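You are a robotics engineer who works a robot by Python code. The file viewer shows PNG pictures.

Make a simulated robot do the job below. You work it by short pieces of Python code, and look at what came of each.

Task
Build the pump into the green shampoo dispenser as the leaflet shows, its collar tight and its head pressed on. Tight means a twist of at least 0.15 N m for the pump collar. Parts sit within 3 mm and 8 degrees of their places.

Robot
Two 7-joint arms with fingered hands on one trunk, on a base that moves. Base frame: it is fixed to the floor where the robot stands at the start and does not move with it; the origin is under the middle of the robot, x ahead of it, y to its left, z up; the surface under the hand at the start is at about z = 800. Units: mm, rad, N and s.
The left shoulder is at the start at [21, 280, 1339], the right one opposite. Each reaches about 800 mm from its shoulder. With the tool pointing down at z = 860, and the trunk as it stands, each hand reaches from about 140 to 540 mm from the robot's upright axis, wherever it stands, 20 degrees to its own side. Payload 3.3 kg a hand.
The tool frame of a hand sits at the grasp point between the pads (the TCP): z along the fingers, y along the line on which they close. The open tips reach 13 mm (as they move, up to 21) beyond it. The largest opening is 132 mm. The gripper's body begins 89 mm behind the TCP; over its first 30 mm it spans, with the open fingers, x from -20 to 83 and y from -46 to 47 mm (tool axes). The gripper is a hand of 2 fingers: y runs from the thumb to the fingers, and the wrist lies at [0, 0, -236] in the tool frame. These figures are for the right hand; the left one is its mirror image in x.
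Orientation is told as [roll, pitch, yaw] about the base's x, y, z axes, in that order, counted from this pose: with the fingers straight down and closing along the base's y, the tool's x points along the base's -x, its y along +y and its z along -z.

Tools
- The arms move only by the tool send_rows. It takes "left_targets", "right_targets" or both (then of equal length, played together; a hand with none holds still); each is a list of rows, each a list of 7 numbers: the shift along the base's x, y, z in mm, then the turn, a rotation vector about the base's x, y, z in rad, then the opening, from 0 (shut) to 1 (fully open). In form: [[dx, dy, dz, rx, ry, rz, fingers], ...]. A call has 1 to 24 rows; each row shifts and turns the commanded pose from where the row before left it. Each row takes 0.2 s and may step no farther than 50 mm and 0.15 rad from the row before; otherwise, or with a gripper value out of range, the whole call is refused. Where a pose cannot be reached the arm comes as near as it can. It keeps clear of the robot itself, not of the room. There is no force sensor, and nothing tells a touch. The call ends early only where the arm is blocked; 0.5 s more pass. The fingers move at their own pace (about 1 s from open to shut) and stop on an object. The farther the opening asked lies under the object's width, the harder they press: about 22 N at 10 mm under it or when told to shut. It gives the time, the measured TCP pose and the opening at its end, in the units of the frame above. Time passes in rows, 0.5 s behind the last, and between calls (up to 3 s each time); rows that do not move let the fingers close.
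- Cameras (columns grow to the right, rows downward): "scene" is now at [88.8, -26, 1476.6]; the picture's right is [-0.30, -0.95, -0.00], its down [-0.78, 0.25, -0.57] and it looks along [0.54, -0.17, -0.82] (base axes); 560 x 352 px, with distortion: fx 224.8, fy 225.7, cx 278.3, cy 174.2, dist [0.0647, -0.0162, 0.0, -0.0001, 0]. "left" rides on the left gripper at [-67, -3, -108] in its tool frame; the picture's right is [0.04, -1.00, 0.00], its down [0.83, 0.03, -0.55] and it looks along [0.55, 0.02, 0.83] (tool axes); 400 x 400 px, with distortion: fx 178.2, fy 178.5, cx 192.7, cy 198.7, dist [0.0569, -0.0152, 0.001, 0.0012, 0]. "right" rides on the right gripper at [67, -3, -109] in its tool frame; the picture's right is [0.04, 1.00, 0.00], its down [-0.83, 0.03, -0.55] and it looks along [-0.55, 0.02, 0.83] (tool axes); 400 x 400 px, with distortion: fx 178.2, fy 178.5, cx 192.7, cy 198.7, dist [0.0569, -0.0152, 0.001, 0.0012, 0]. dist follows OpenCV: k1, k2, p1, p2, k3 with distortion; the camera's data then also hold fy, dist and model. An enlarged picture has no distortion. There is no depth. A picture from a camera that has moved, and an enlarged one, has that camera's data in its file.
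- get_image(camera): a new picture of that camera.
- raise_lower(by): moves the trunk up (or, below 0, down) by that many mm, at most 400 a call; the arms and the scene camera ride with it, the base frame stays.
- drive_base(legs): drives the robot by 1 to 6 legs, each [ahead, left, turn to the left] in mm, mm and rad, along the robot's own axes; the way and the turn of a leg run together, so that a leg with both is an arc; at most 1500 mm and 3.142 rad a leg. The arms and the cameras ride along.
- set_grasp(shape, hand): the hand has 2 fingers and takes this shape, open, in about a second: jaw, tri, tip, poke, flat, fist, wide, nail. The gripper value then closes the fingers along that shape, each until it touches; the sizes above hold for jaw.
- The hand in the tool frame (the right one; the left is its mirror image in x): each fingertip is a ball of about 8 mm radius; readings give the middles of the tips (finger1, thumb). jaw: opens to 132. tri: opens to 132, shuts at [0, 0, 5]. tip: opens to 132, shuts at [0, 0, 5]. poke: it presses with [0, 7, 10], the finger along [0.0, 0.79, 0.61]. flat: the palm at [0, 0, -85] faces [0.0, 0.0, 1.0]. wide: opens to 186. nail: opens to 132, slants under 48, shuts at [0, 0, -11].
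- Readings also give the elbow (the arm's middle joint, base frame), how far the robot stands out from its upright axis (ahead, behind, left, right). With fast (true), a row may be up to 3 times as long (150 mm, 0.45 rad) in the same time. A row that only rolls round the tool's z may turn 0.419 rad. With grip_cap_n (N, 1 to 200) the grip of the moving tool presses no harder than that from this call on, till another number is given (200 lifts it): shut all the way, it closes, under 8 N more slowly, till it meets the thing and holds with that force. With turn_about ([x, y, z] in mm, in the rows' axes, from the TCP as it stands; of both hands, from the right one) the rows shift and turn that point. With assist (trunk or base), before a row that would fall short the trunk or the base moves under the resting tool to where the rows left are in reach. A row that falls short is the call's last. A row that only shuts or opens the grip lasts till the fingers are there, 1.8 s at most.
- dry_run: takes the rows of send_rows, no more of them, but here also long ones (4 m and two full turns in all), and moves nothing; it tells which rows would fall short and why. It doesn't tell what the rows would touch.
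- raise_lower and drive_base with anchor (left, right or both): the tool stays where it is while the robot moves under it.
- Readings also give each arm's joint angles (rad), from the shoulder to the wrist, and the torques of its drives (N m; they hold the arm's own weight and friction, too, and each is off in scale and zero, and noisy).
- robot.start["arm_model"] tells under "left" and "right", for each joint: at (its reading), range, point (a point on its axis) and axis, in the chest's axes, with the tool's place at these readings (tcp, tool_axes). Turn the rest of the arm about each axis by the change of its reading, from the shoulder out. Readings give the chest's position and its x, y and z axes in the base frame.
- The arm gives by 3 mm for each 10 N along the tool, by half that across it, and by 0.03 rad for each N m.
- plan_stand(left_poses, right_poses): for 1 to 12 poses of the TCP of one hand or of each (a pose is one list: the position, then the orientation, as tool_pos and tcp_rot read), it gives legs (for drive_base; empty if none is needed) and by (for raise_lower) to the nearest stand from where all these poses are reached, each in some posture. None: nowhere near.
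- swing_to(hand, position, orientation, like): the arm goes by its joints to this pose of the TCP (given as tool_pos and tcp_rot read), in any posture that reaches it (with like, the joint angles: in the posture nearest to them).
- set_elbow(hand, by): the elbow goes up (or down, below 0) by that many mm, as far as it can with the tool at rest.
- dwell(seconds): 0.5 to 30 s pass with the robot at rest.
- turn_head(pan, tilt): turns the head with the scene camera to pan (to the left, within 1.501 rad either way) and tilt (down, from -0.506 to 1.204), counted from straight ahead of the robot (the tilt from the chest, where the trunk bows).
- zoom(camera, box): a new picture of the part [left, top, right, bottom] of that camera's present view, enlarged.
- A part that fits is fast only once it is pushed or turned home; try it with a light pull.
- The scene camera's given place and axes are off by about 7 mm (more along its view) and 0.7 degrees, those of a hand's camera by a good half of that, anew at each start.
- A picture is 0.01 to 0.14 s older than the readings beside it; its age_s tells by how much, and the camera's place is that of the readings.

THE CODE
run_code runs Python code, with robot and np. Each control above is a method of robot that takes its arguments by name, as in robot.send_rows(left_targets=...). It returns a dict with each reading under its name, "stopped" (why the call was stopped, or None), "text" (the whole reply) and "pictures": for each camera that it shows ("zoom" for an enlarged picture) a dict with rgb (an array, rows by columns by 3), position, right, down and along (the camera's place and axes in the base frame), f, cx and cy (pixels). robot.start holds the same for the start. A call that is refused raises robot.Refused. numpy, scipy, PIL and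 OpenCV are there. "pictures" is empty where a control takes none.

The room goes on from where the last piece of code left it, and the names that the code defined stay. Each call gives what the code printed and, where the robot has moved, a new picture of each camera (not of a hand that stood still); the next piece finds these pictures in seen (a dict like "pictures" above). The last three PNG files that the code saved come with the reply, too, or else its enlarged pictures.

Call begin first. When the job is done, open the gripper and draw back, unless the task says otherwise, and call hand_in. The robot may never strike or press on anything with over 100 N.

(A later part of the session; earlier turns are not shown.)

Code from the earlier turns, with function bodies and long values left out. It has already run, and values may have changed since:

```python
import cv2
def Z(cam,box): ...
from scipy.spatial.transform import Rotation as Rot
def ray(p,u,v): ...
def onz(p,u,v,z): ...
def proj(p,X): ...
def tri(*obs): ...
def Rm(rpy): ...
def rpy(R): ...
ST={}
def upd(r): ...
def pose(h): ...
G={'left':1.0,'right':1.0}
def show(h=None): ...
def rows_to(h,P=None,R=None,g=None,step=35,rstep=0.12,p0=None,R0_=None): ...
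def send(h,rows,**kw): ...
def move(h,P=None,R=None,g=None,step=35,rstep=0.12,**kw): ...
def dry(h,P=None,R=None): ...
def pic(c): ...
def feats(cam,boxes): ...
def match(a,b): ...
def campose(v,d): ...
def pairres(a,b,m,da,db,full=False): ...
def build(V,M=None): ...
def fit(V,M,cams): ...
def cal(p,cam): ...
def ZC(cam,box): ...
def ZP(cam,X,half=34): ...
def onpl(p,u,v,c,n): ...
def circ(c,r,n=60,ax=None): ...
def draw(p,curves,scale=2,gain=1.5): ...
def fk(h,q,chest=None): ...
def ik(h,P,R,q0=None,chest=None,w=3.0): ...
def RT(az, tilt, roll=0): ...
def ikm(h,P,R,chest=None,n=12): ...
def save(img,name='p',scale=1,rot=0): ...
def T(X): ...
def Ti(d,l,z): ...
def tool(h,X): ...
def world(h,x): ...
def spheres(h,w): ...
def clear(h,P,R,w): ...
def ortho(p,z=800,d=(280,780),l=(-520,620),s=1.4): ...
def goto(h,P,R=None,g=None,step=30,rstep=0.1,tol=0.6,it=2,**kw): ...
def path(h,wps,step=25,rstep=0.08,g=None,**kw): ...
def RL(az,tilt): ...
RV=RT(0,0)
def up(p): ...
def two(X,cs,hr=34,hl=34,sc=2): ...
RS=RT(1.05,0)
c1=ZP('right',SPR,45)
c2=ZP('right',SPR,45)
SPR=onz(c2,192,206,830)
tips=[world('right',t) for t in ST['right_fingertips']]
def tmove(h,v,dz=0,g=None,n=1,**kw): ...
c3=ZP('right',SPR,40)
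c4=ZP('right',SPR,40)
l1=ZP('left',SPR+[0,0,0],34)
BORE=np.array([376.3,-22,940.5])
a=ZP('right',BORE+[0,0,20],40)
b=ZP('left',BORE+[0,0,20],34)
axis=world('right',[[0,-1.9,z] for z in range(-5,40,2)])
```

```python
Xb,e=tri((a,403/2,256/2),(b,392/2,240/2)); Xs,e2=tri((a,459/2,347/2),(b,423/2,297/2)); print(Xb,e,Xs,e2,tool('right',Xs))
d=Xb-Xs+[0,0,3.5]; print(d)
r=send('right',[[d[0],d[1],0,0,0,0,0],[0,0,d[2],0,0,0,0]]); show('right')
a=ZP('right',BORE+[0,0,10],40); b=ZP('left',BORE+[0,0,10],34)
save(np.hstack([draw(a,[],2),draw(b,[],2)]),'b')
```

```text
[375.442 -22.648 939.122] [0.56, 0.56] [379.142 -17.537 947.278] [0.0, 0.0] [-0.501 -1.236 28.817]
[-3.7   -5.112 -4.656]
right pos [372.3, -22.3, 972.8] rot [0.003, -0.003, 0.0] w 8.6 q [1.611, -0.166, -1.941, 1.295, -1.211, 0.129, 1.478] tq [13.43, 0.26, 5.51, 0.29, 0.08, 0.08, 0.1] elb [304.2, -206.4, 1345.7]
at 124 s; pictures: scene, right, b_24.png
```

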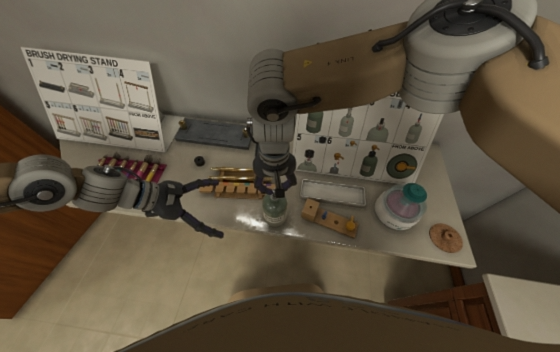

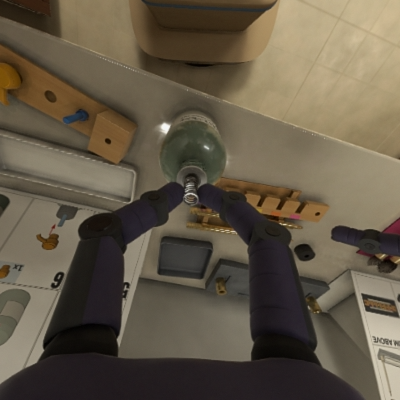

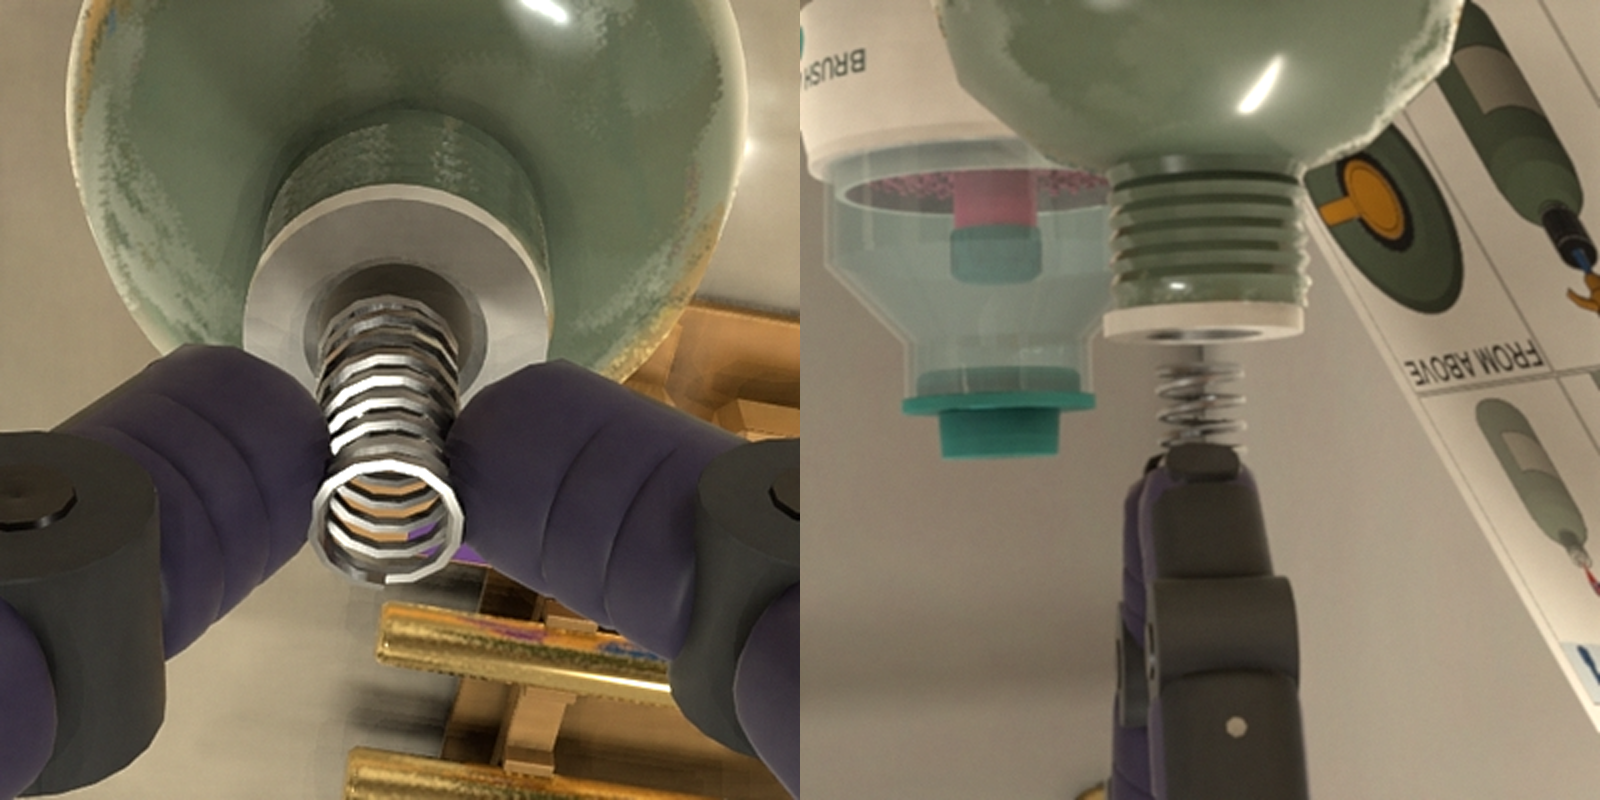

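```python
r=send('right',[[0.6,0.5,0,0,0,0,0]]+[[0,0,-2.5,0,0,0,0]]*5); show('right')
a=ZP('right',BORE+[0,0,10],40); b=ZP('left',BORE+[0,0,10],34)
save(np.hstack([draw(a,[],2),draw(b,[],2)]),'b')
```

```text
right pos [372.8, -22.3, 959.4] rot [0.003, -0.001, 0.0] w 8.6 q [1.58, -0.176, -1.96, 1.264, -1.192, 0.115, 1.463] tq [13.36, -0.46, 5.45, 0.37, 0.11, 0.05, 0.1] elb [305.7, -202.1, 1338.0]
at 126 s; pictures: scene, right, b_25.png
```

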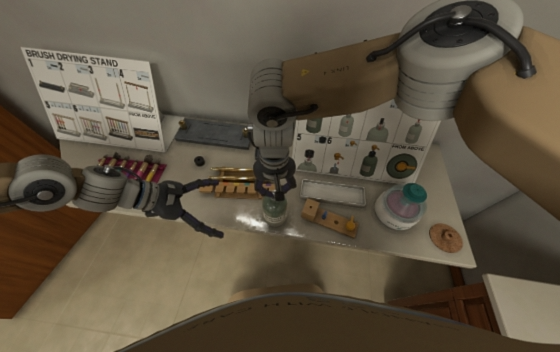

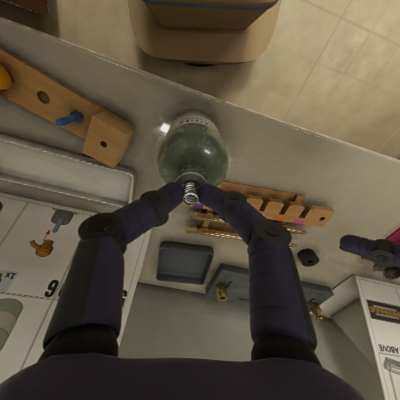

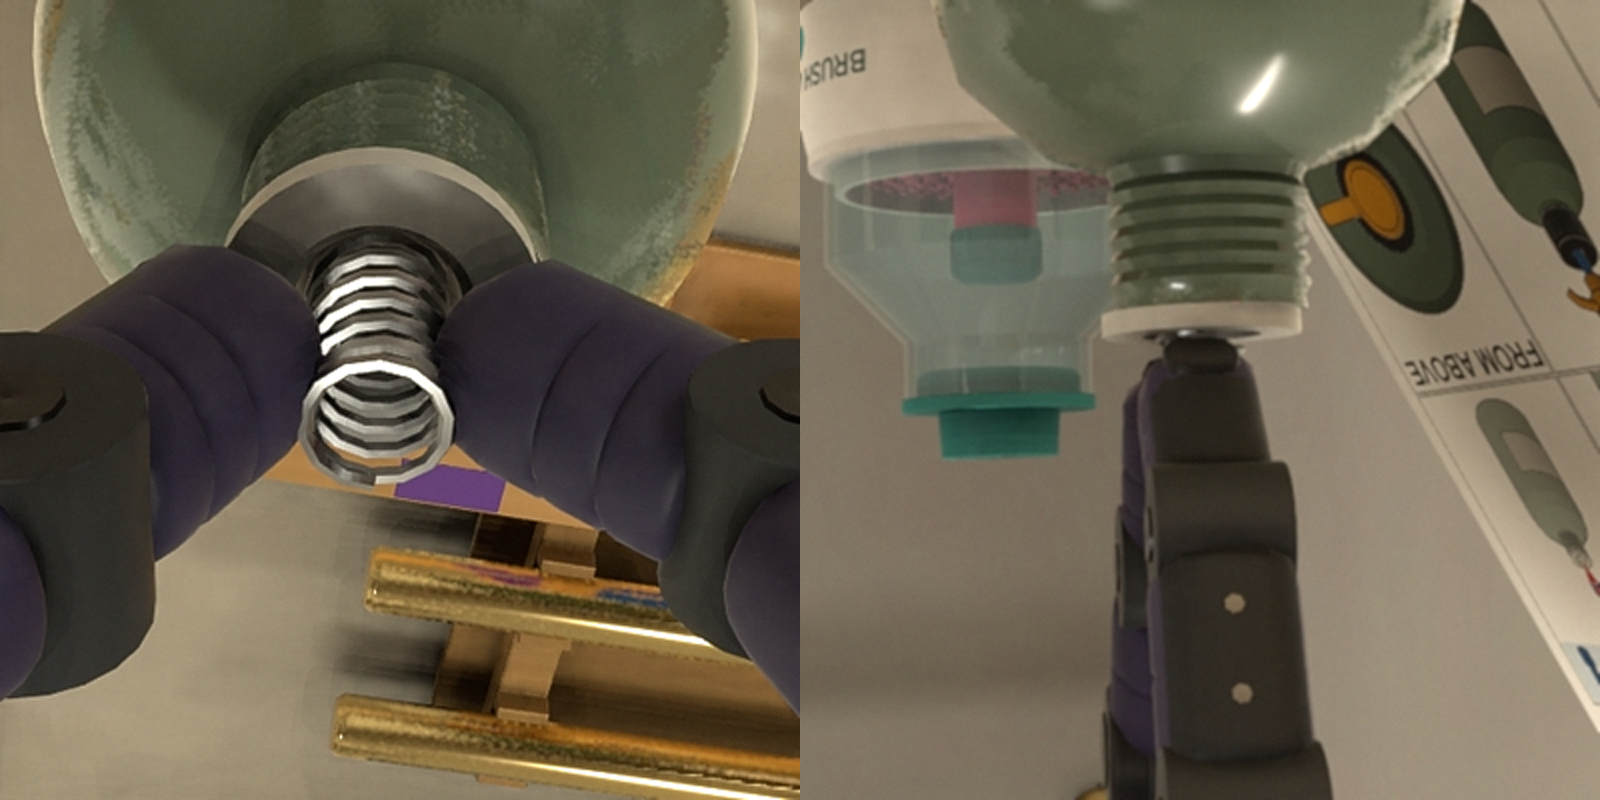

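```python
r=send('right',[[0,0,0,0,0,0,0.10],[0,0,0,0,0,0,0.14],[0,0,0,0,0,0,0.2]])
r=send('right',[[0,0,10,0,0,0,0.2]]*2+[[15,0,5,0,0,0,0.2]]*3); show('right')
a=ZP('right',BORE,34); b=ZP('left',BORE+[0,0,10],34)
save(np.hstack([draw(a,[],2,2),draw(b,[],2)]),'b')
```

```text
right pos [416.9, -23.8, 994.1] rot [0.003, -0.003, 0.0] w 27.0 q [1.655, -0.229, -1.979, 1.035, -1.229, 0.276, 1.297] tq [13.71, 0.59, 4.91, -0.13, 0.05, 0.08, 0.11] elb [297.1, -189.9, 1356.6]
at 130 s; pictures: scene, right, b_26.png
```

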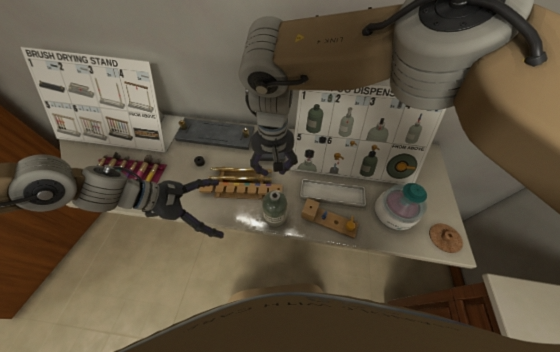

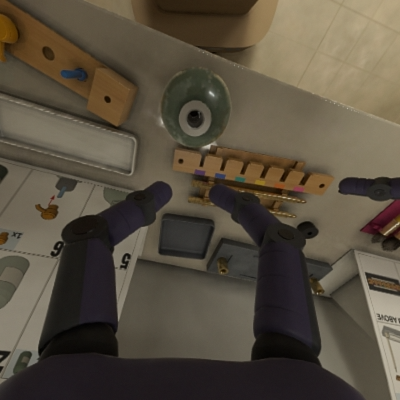

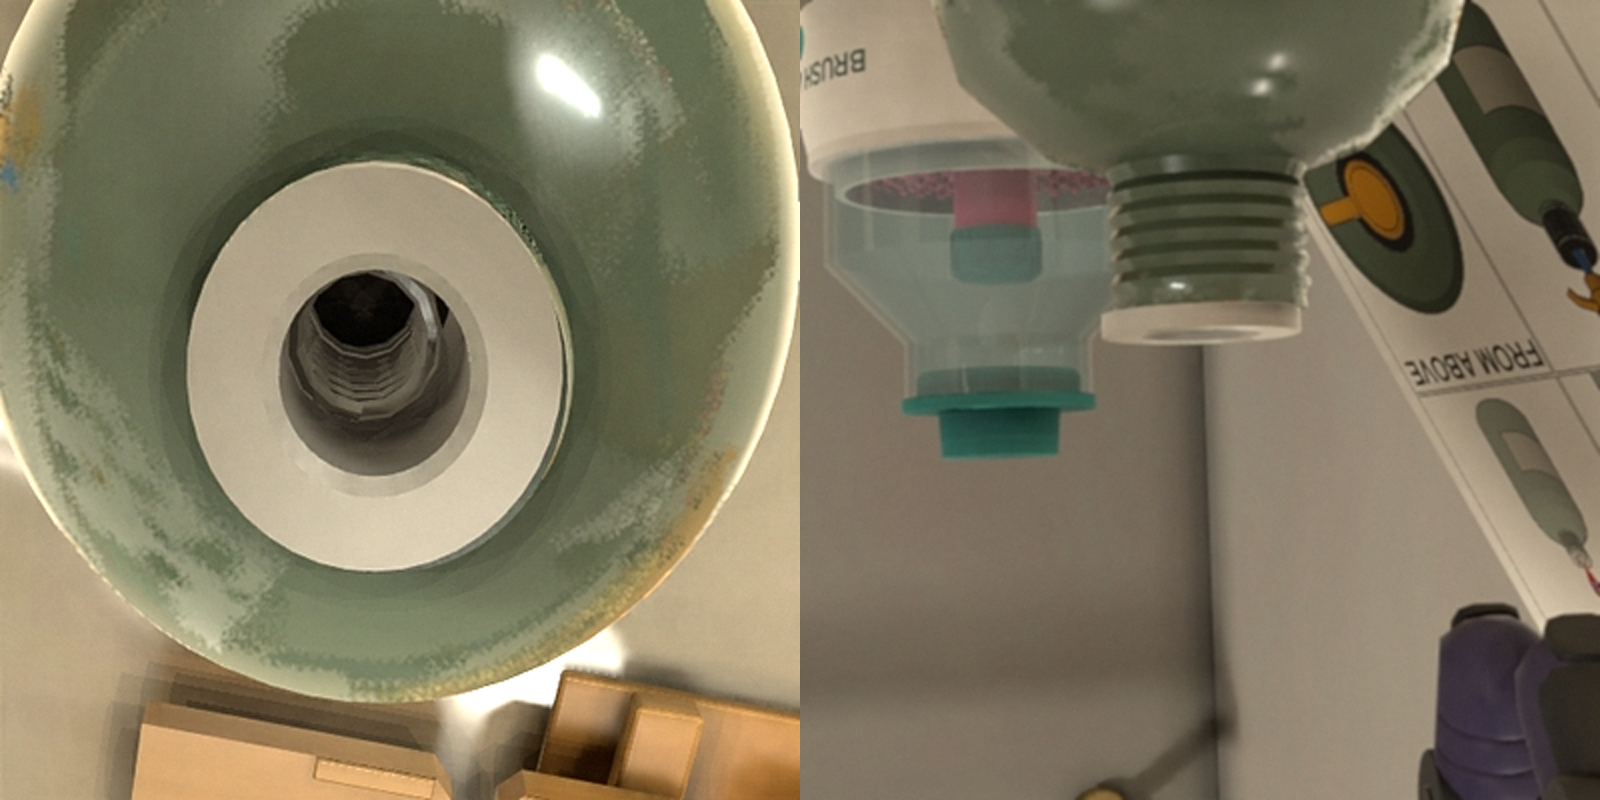

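```python
PIS=np.array([353,-173,850.5])
r=path('right',[([370,-130,990],RT(0.6,0)),(PIS+[0,0,80],RS),(PIS+[0,0,28],RS)],step=20,g=0.18); show('right')
c1=ZP('right',PIS+[0,0,-12],45); s1=ZP('scene',PIS,30)
cs=[circ(PIS,3.6),circ(PIS+[0,0,-42],6)]
i2=draw(s1,cs); i2=cv2.resize(i2,(1280,800))[:,240:1040]
save(np.hstack([draw(c1,cs),i2]),'b')
```

```text
right pos [353.1, -173.5, 879.7] rot [0.0, 0.002, 1.052] w 22.9 q [1.506, 0.239, -2.199, 1.616, -0.929, -0.094, 0.318] tq [12.82, -0.82, 5.12, 0.73, 0.02, 0.15, 0.07] elb [308.9, -325.5, 1310.7]
at 134 s; pictures: scene, right, b_27.png
```

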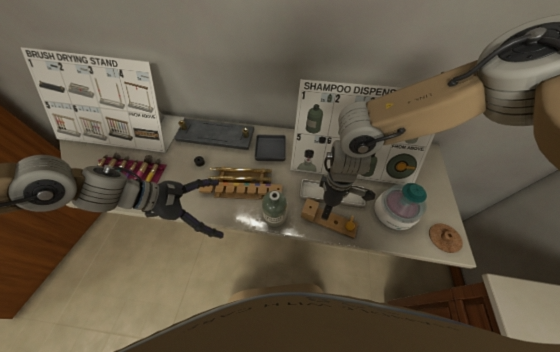

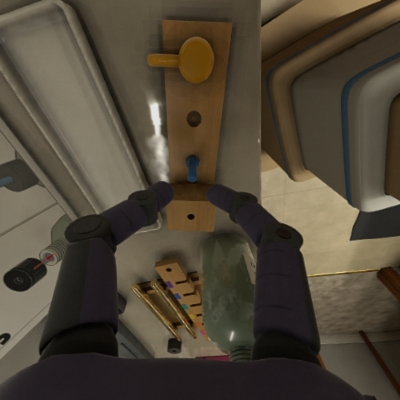

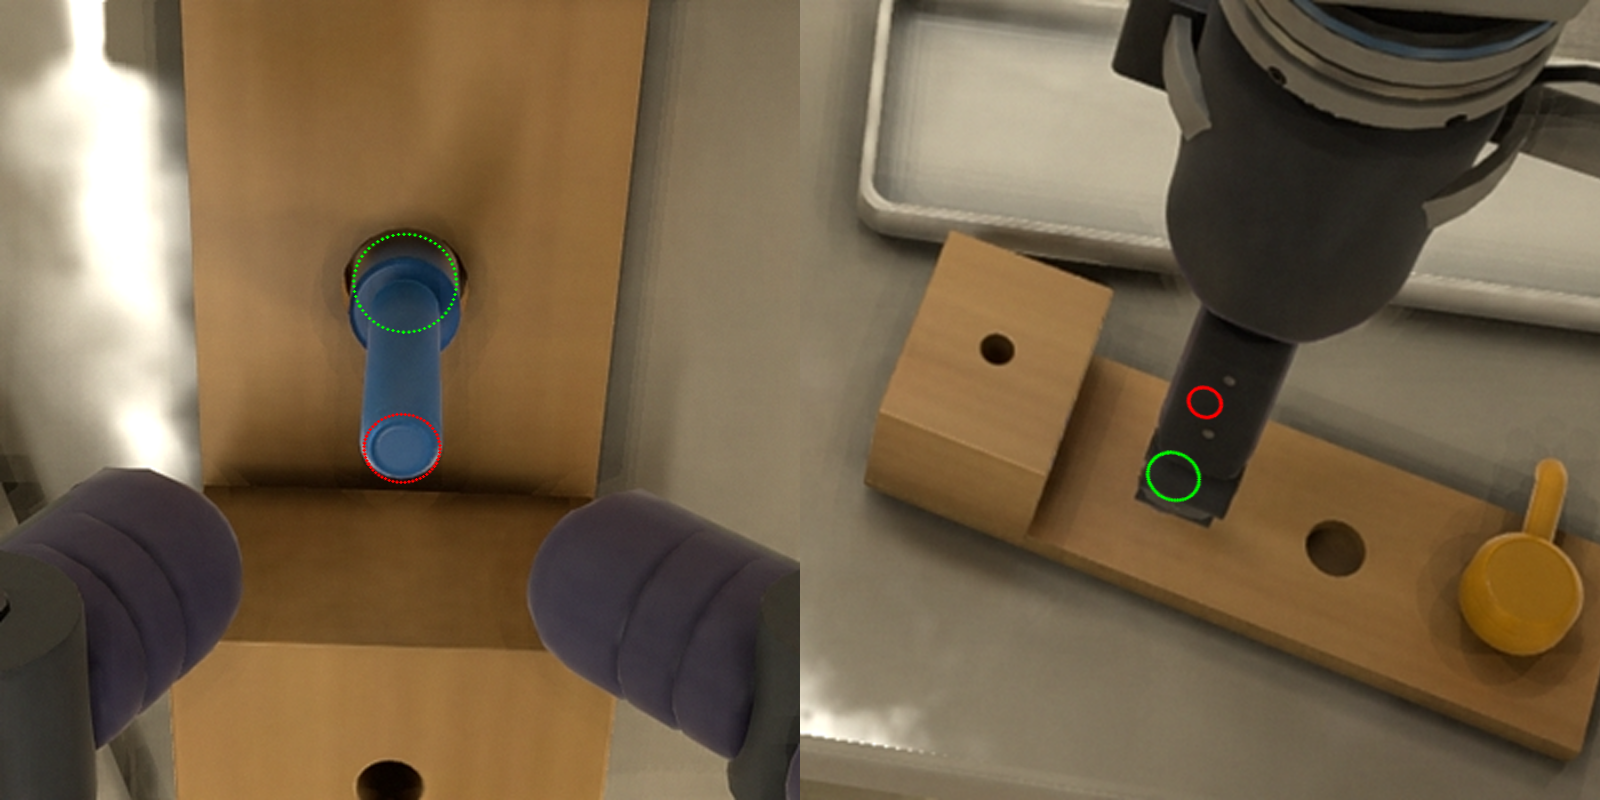

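```python
r=move('right',PIS+[0,0,-1.5]+RS@[0,1.3,0],RS,g=0.16,step=8); show('right')
c3=ZP('right',PIS+[0,0,-8],40)
axis=world('right',[[0,-1.3,z] for z in range(-1,42,2)])
print(tool('right',onz(c3,200,200,842)))
save(draw(c3,[axis,circ(PIS,3.6)]),'b')
```

```text
right pos [354.7, -172.7, 849.5] rot [0.002, 0.002, 1.052] w 21.4 q [1.419, 0.229, -2.171, 1.522, -0.93, -0.124, 0.248] tq [13.4, -0.18, 5.12, 1.39, 0.05, 0.03, 0.13] elb [303.8, -323.3, 1279.9]
[0.992 1.602 7.505]
at 135 s; pictures: scene, right, b_28.png
```

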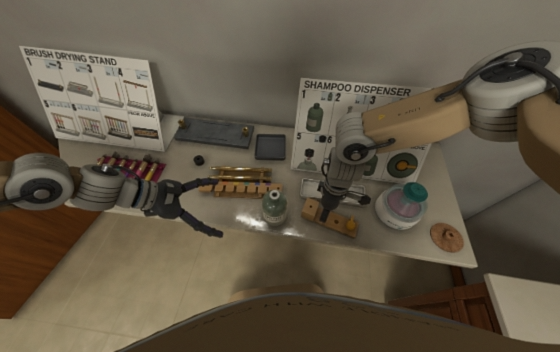

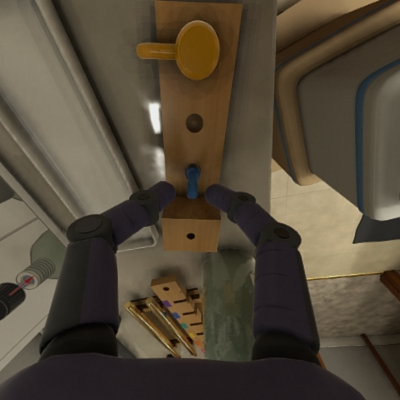

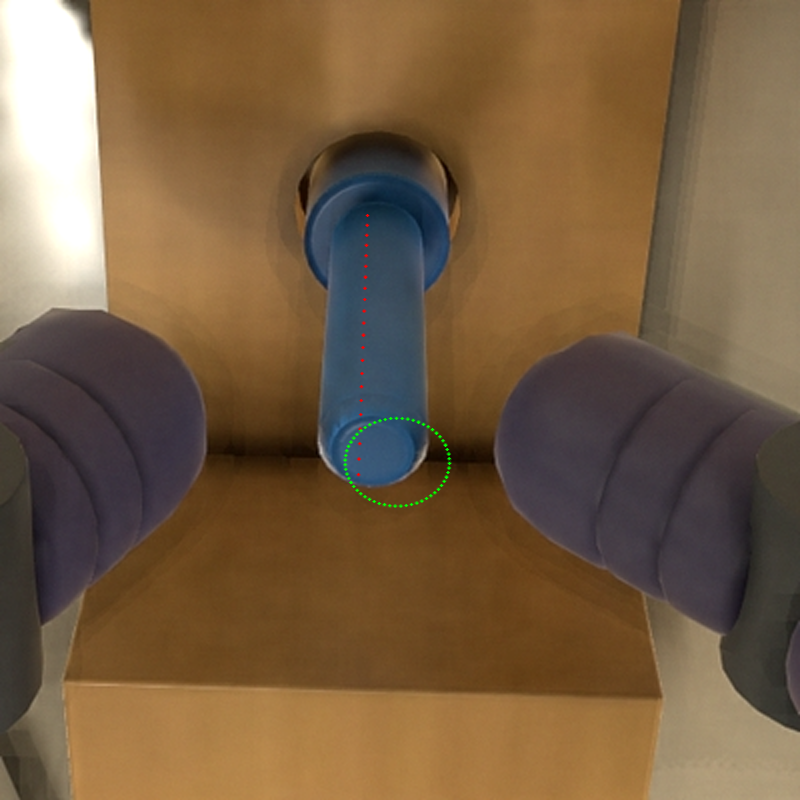

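```python
r=tmove('right',[1.1,1.3,0],-1)
c3=ZP('right',PIS+[0,0,-8],40)
r=send('right',[[0,0,0,0,0,0,0.0]],grip_cap_n=6); show('right'); print(ST['right_fingertips'])
c4=ZP('right',PIS+[0,0,-8],40)
axis=world('right',[[0,-1.3,z] for z in range(-1,42,2)])
i1,i2=draw(c3,[axis],1.5),draw(c4,[axis],1.5)
r=send('right',[[0,0,4,0,0,0,0]]*4+[[0,0,10,0,0,0,0]]*2); show('right')
c5=ZP('right',pose('right')[0]+[0,0,-8],40)
axis=world('right',[[0,-1.3,z] for z in range(-1,42,2)])
save(np.hstack([i1,i2,draw(c5,[axis],1.5)]),'b')
```

```text
right pos [352.9, -172.0, 848.5] rot [0.0, 0.002, 1.052] w 3.3 q [1.412, 0.229, -2.171, 1.525, -0.927, -0.133, 0.25] tq [12.83, -0.63, 5.04, 1.16, 0.08, 0.09, 0.11] elb [300.0, -326.1, 1276.0]
[[0.1, 10.7, 5.2], [-0.5, -9.8, 5.3]]
right pos [351.0, -170.1, 883.9] rot [0.0, 0.002, 1.05] w 3.7 q [1.492, 0.262, -2.126, 1.642, -1.0, -0.12, 0.318] tq [13.07, -0.9, 5.29, 0.87, -0.01, 0.17, 0.04] elb [304.5, -332.3, 1301.3]
at 139 s; pictures: scene, right, b_29.png
```

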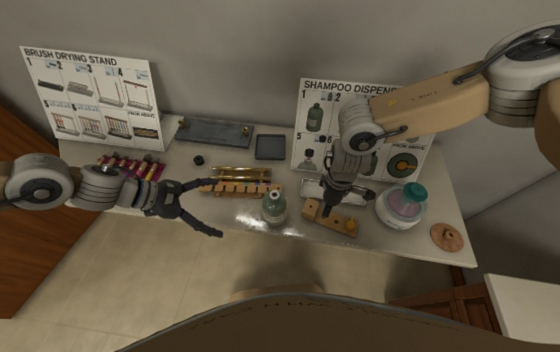

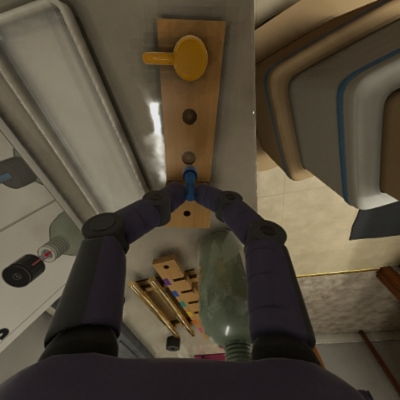

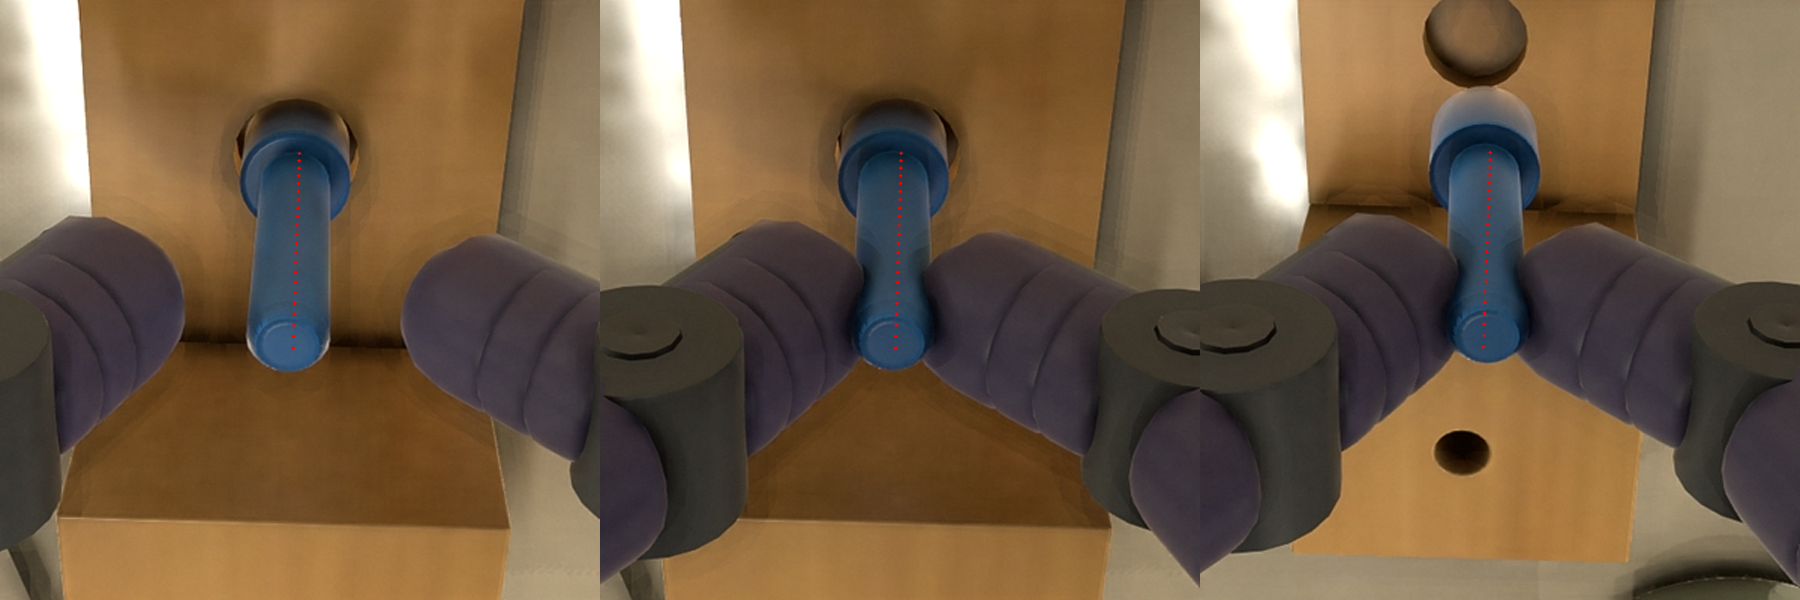

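```python
BORE=np.array([375.5,-22.5,939.5])
r=path('right',[([352,-168,1005],RS),([370,-70,1010],RT(0.1,0)),(BORE+[0,1.3,60],RV)],step=20); show('right')
a=ZP('right',BORE+[0,0,25],40); b=ZP('left',BORE+[0,0,30],34)
axis=world('right',[[0,-1.3,z] for z in range(-1,50,2)])
save(np.hstack([draw(a,[axis,circ(BORE,12.7)],2),draw(b,[axis,circ(BORE,12.7)],2)]),'b')
```

```text
right pos [374.6, -22.4, 998.1] rot [-0.004, -0.005, -0.004] w 3.7 q [1.702, -0.168, -1.939, 1.333, -1.222, 0.202, 1.52] tq [13.29, 0.8, 5.7, 0.06, 0.11, 0.07, 0.12] elb [302.5, -205.5, 1369.6]
at 144 s; pictures: scene, right, b_30.png
```

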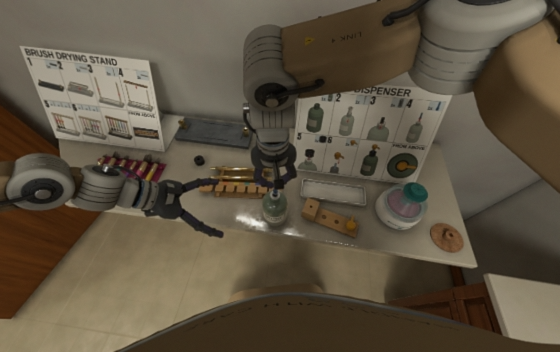

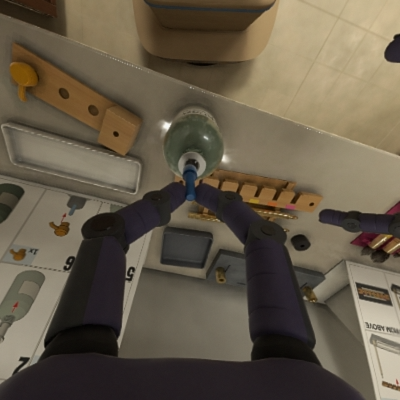

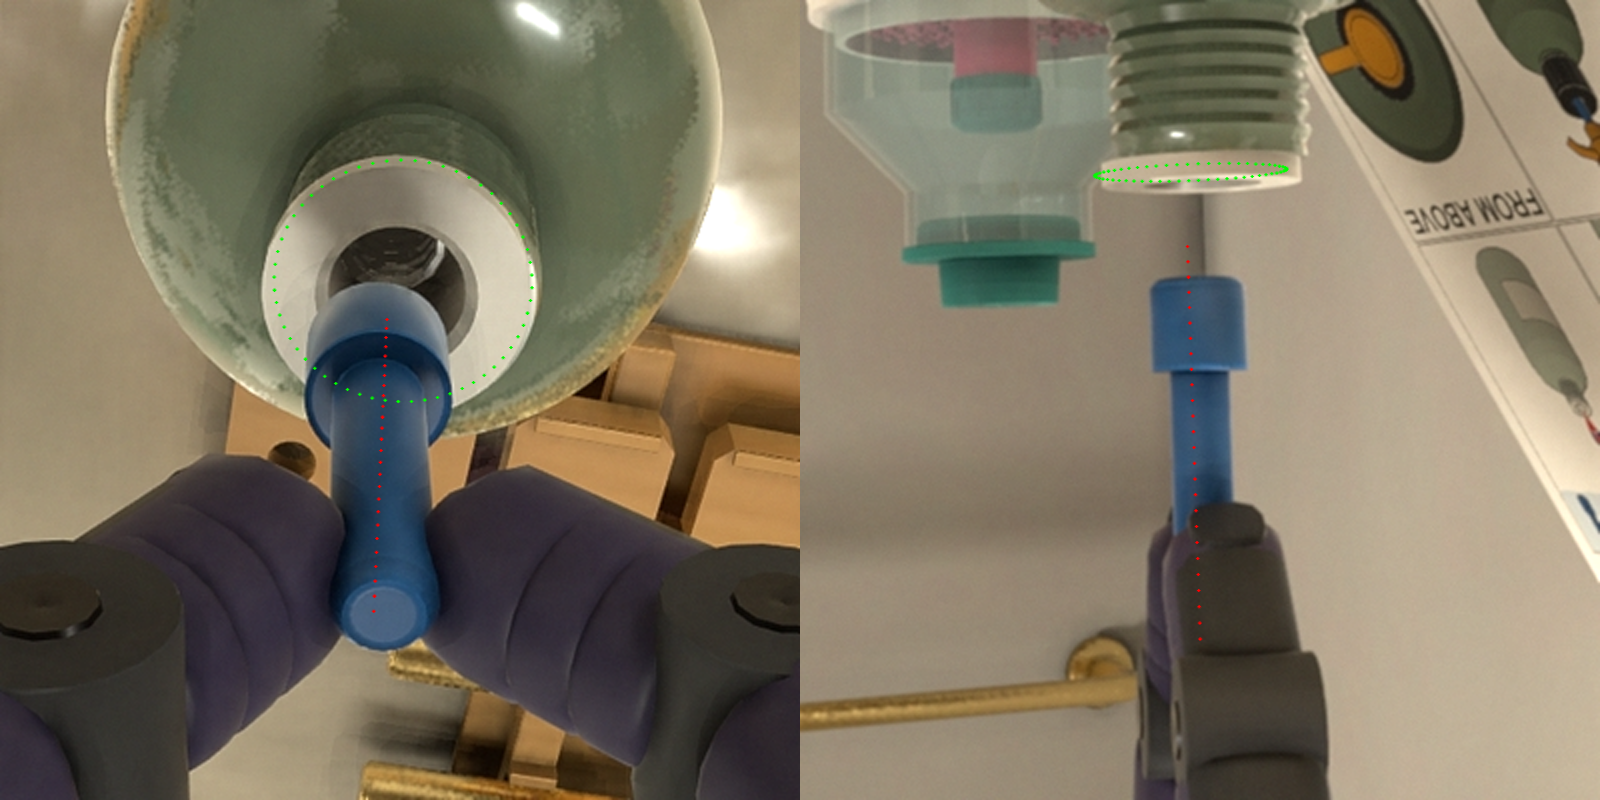

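```python
Xb,e=tri((a,398/2,289/2),(b,402/2,182/2)); Xs,e2=tri((a,378/2,345/2),(b,397/2,277/2)); print(Xb,e,Xs,e2,tool('right',Xs))
p,R=pose('right'); ts=tool('right',Xs); R2=Rot.from_rotvec([0.034,0,0]).as_matrix()@R
r=move('right',Xb+[0,0,3]-R2@ts,R2,step=5); show('right')
a=ZP('right',BORE+[0,0,15],40); b=ZP('left',BORE+[0,0,20],34)
save(np.hstack([draw(a,[],2),draw(b,[],2)]),'b')
```

```text
[376.378 -22.825 940.578] [0.8, 0.8] [375.937 -24.489 953.178] [0.23, 0.23] [-1.121 -1.904 44.936]
right pos [376.2, -22.2, 989.7] rot [0.027, -0.005, -0.004] w 3.7 q [1.676, -0.138, -1.939, 1.356, -1.187, 0.169, 1.517] tq [13.68, -0.28, 5.75, -0.13, 0.15, 0.04, 0.09] elb [305.4, -212.3, 1360.5]
at 144 s; pictures: scene, right, b_31.png
```

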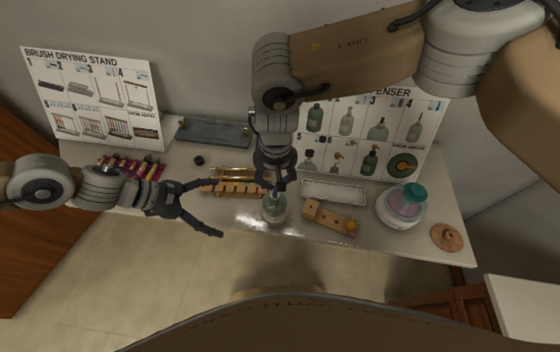

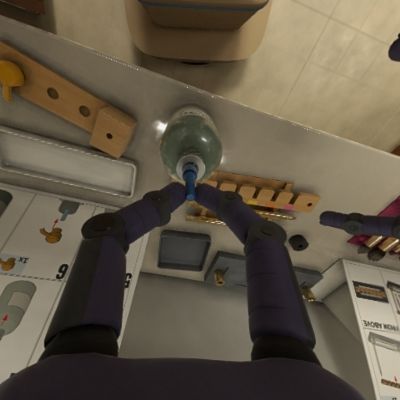

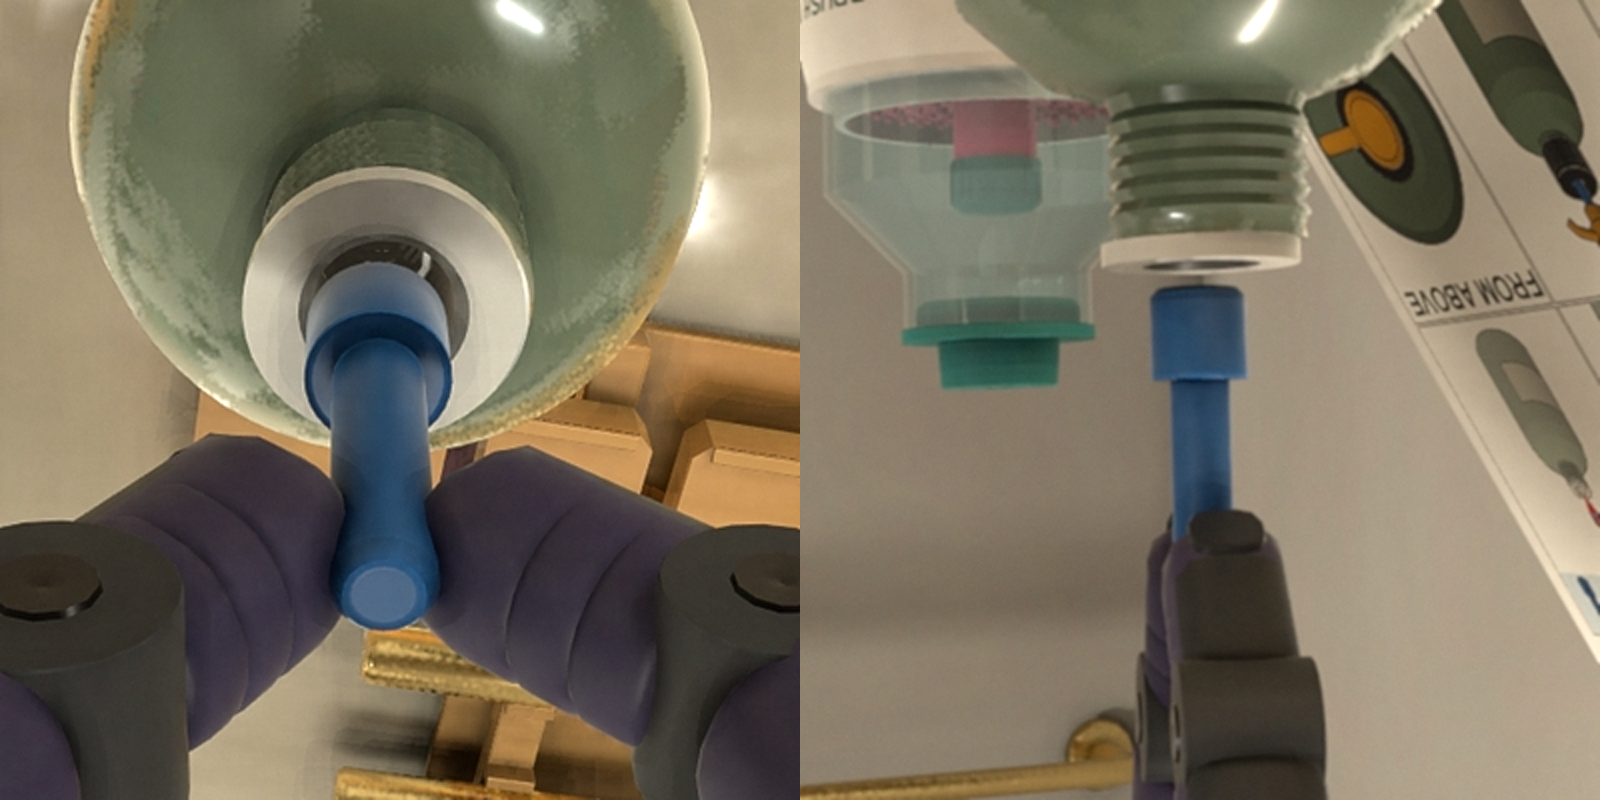

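```python
r=send('right',[[0.6,0.6,0,0,0,0,0]]+[[0,0,-2,0,0,0,0]]*7); show('right')
a=ZP('right',BORE+[0,0,15],40); b=ZP('left',BORE+[0,0,20],34)
save(np.hstack([draw(a,[],2),draw(b,[],2)]),'b')
```

```text
right pos [379.5, -20.1, 975.8] rot [0.023, -0.008, -0.007] w 3.7 q [1.644, -0.152, -1.962, 1.316, -1.169, 0.159, 1.496] tq [13.34, -0.17, 5.64, 0.07, 0.18, 0.01, 0.12] elb [305.6, -210.8, 1348.9]
at 146 s; pictures: scene, right, b_32.png
```

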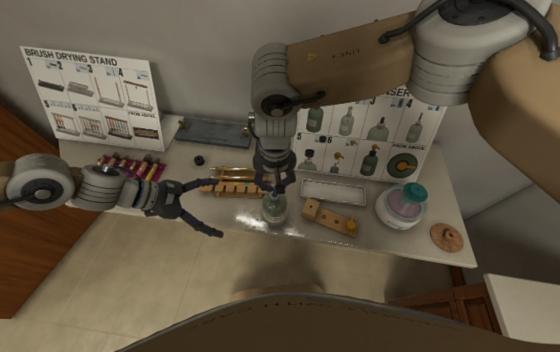

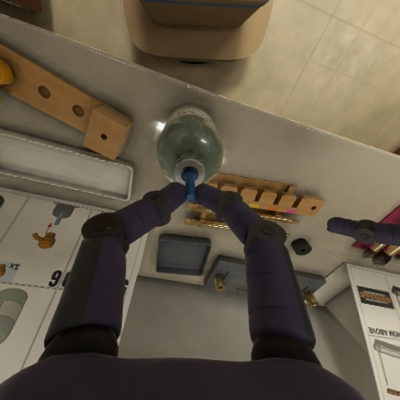

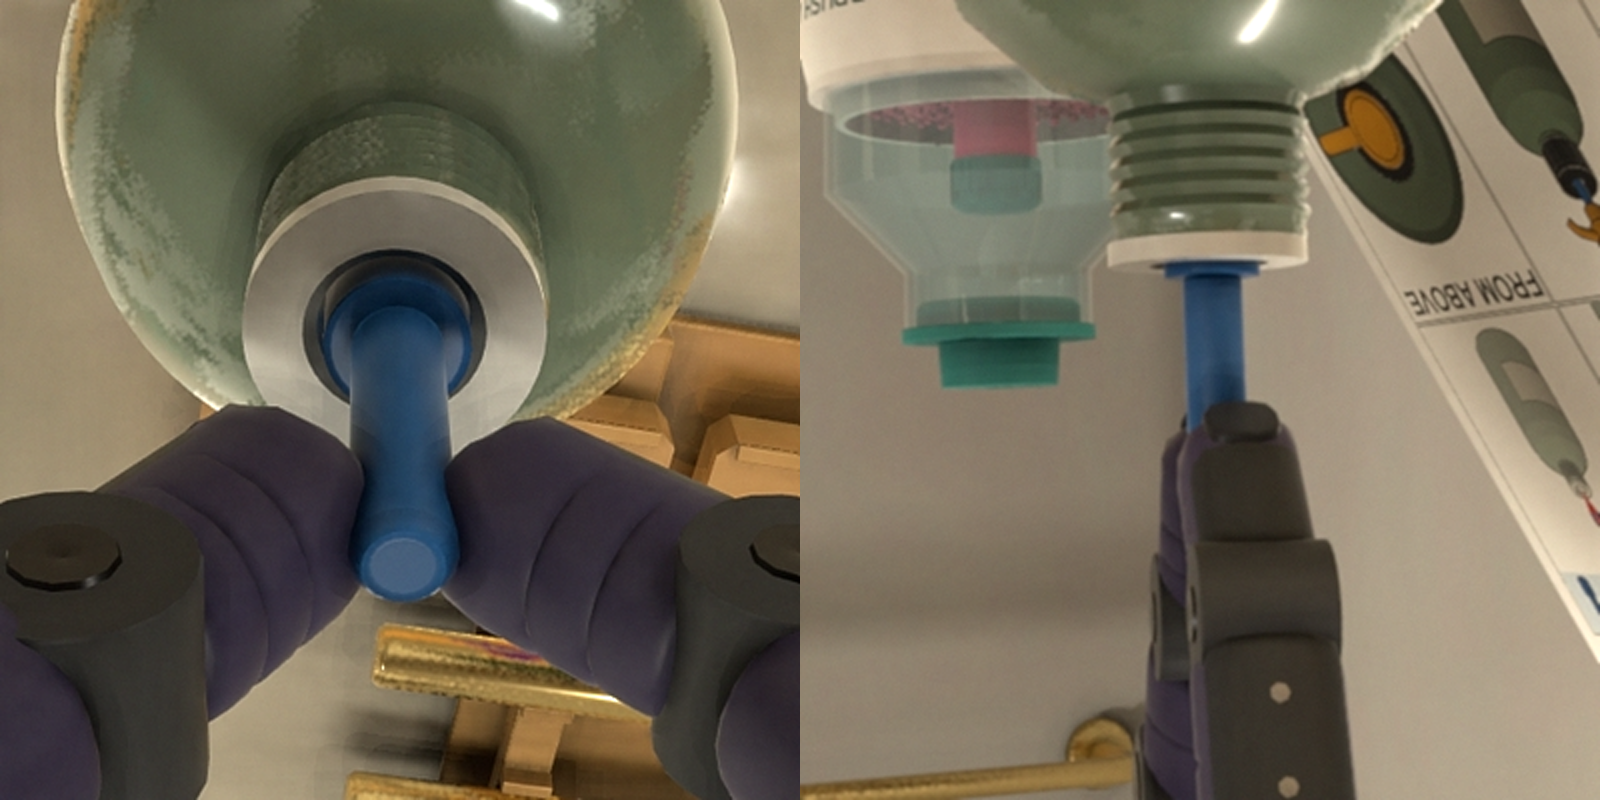

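```python
r=send('right',[[-0.4,0,-1.5,0,0,0,0]])
r=send('right',[[0,0,0,0,0,0,0.07],[0,0,0,0,0,0,0.11],[0,0,0,0,0,0,0.2]])
r=send('right',[[0,0,8,0,0,0,0.2]]*5); show('right')
a=ZP('right',BORE+[0,0,15],40); b=ZP('left',BORE+[0,0,15],34)
save(np.hstack([draw(a,[],2),draw(b,[],2)]),'b')
```

```text
right pos [375.7, -20.8, 1013.1] rot [0.023, -0.008, -0.007] w 25.0 q [1.721, -0.129, -1.894, 1.374, -1.232, 0.201, 1.522] tq [13.33, 0.89, 5.73, 0.06, 0.09, 0.08, 0.08] elb [301.8, -216.2, 1372.9]
at 150 s; pictures: scene, right, b_33.png
```

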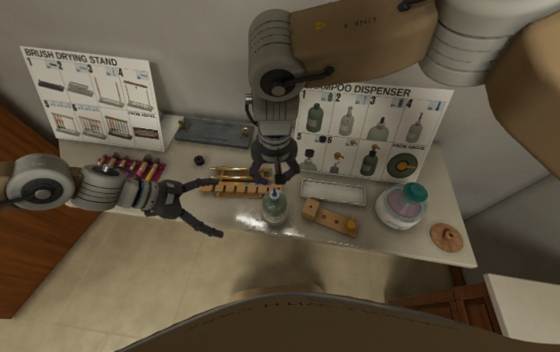

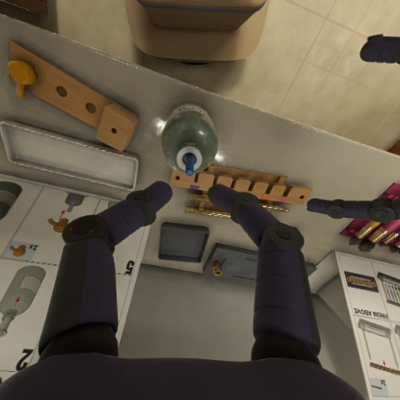

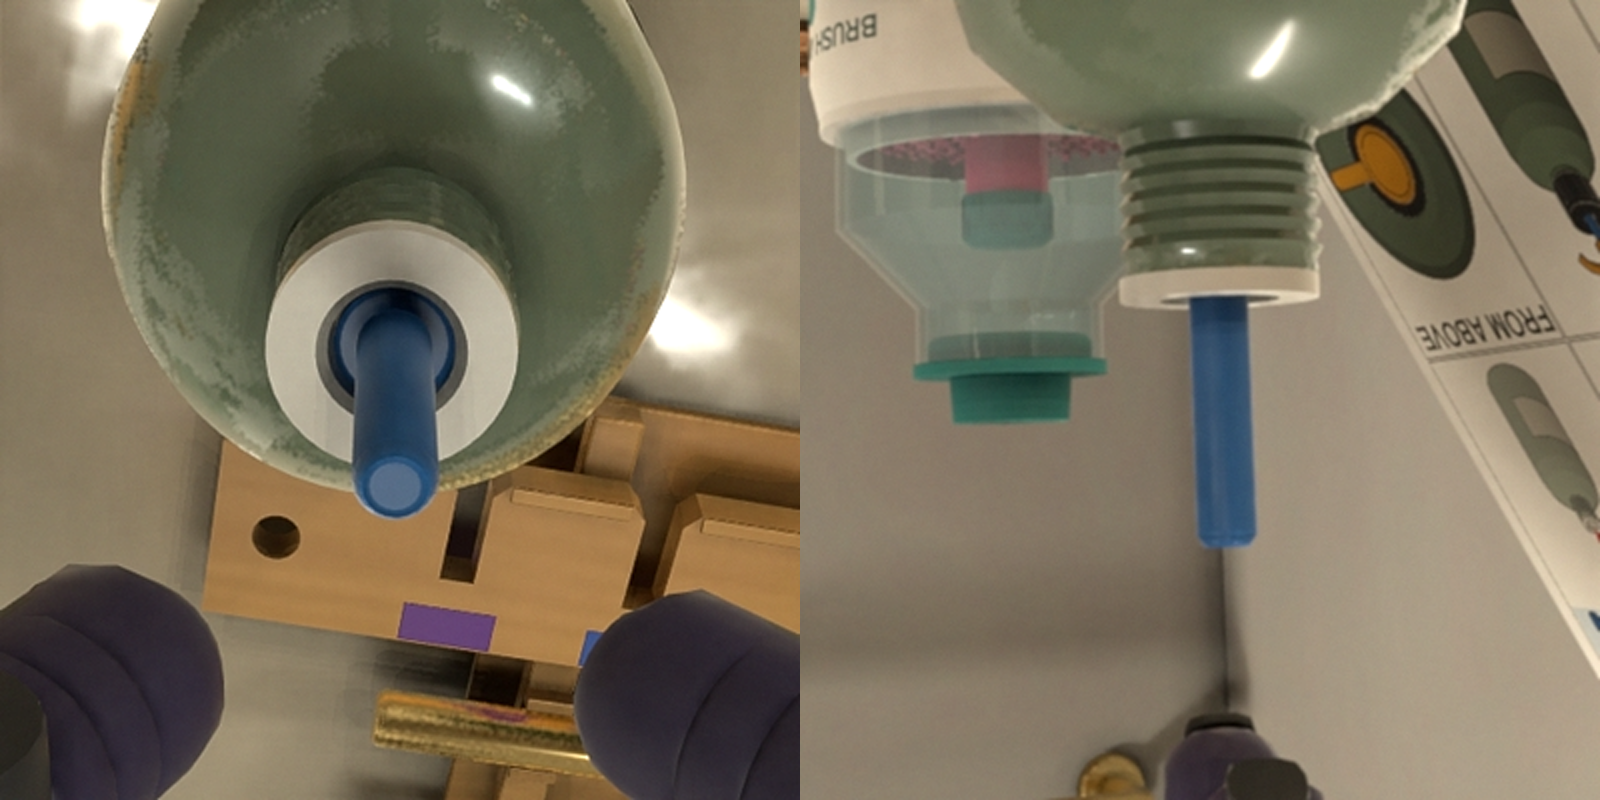

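```python
STEM,e=tri((a,395/2,484/2),(b,427/2,547/2)); FLA,e2=tri((a,392/2,352/2),(b,420/2,300/2)); print(STEM,e,FLA,e2)
r=path('right',[([376,-40,1040],RV),([350,-230,1030],RV)],step=25)
COL=np.array([614,234,810.])
for az in (0.1,0.3):
  for tl in (0.35,0.5):
    print(az,tl,[ik('left',COL,RL(az,tl),chest=[8,-2,1339+dz])[1:] for dz in (-100,-150,-200)])
r=path('left',[([370,180,990],RL(-1.2,0.7)),([520,230,960],RL(0.2,0.45))],step=25,g=0.36)
r=upd(robot.raise_lower(by=-160,anchor='both')); show()
```

```text
[377.098 -22.626 972.794] [0.55, 0.55] [377.401 -22.877 940.79 ] [0.61, 0.61]
0.1 0.35 [(2.4, 0.0), (0.3, 0.38), (0.1, 0.39)]
0.1 0.5 [(0.0, 0.6), (0.0, 0.61), (0.0, 0.4)]
0.3 0.35 [(0.1, 0.37), (0.4, 0.07), (0.3, 0.33)]
0.3 0.5 [(0.0, 0.53), (0.0, 0.57), (0.0, 0.32)]
left pos [519.1, 226.9, 958.3] rot [0.0, 0.448, -2.945] w 47.5 q [1.848, 0.443, -1.681, 1.628, -1.466, -0.22, 1.372] tq [14.29, -0.8, 6.08, -1.56, 0.1, -0.3, 0.05] elb [294.0, 379.4, 1241.6]
right pos [353.6, -233.7, 1032.3] rot [0.005, 0.006, 0.002] w 25.0 q [2.292, 0.557, -1.861, 1.962, -1.431, 0.574, 1.36] tq [10.52, -1.94, 5.23, -1.13, 0.14, 0.07, 0.08] elb [233.8, -411.5, 1335.3]
at 161 s; pictures: scene, right, left
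```

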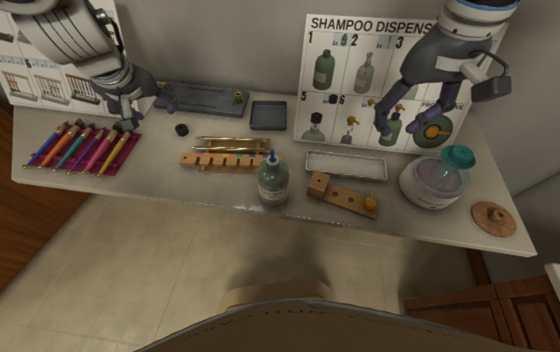

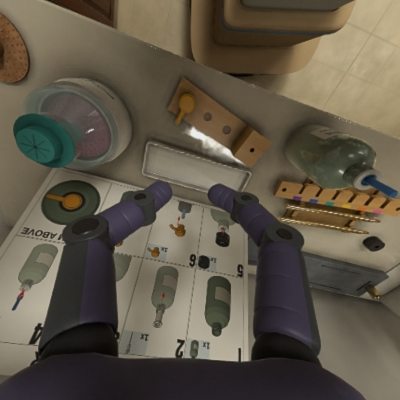

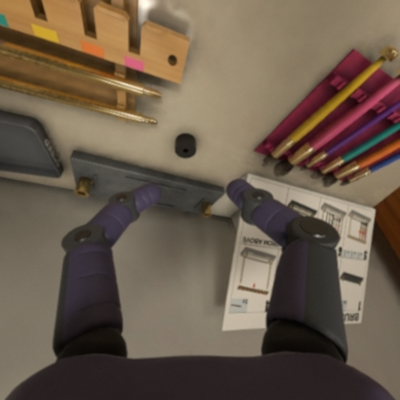

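```python
k3=ZP('left',COL,36)
RC=RL(0.25,0.42)
r=move('left',COL+[0,0,5]-RC[:,2]*55,RC,step=20); show('left')
k4=ZP('left',COL,45); s1=ZP('scene',COL,30)
cs=[circ([614,234,819],15.5),circ([614,234,800],15.5)]
i2=draw(s1,cs); i2=cv2.resize(i2,(960,600))[:,180:780]
save(np.hstack([draw(k3,cs,1.5,2.2),draw(k4,cs,1.5,2.2),i2]),'b')
```

```text
left pos [590.6, 228.1, 866.4] rot [-0.002, 0.422, -2.89] w 47.5 q [1.691, 0.234, -1.92, 1.07, -1.133, -0.15, 1.108] tq [17.06, 0.38, 5.18, -1.58, 0.27, -0.23, 0.1] elb [318.0, 320.2, 1192.9]
at 163 s; pictures: scene, left, b_34.png
```

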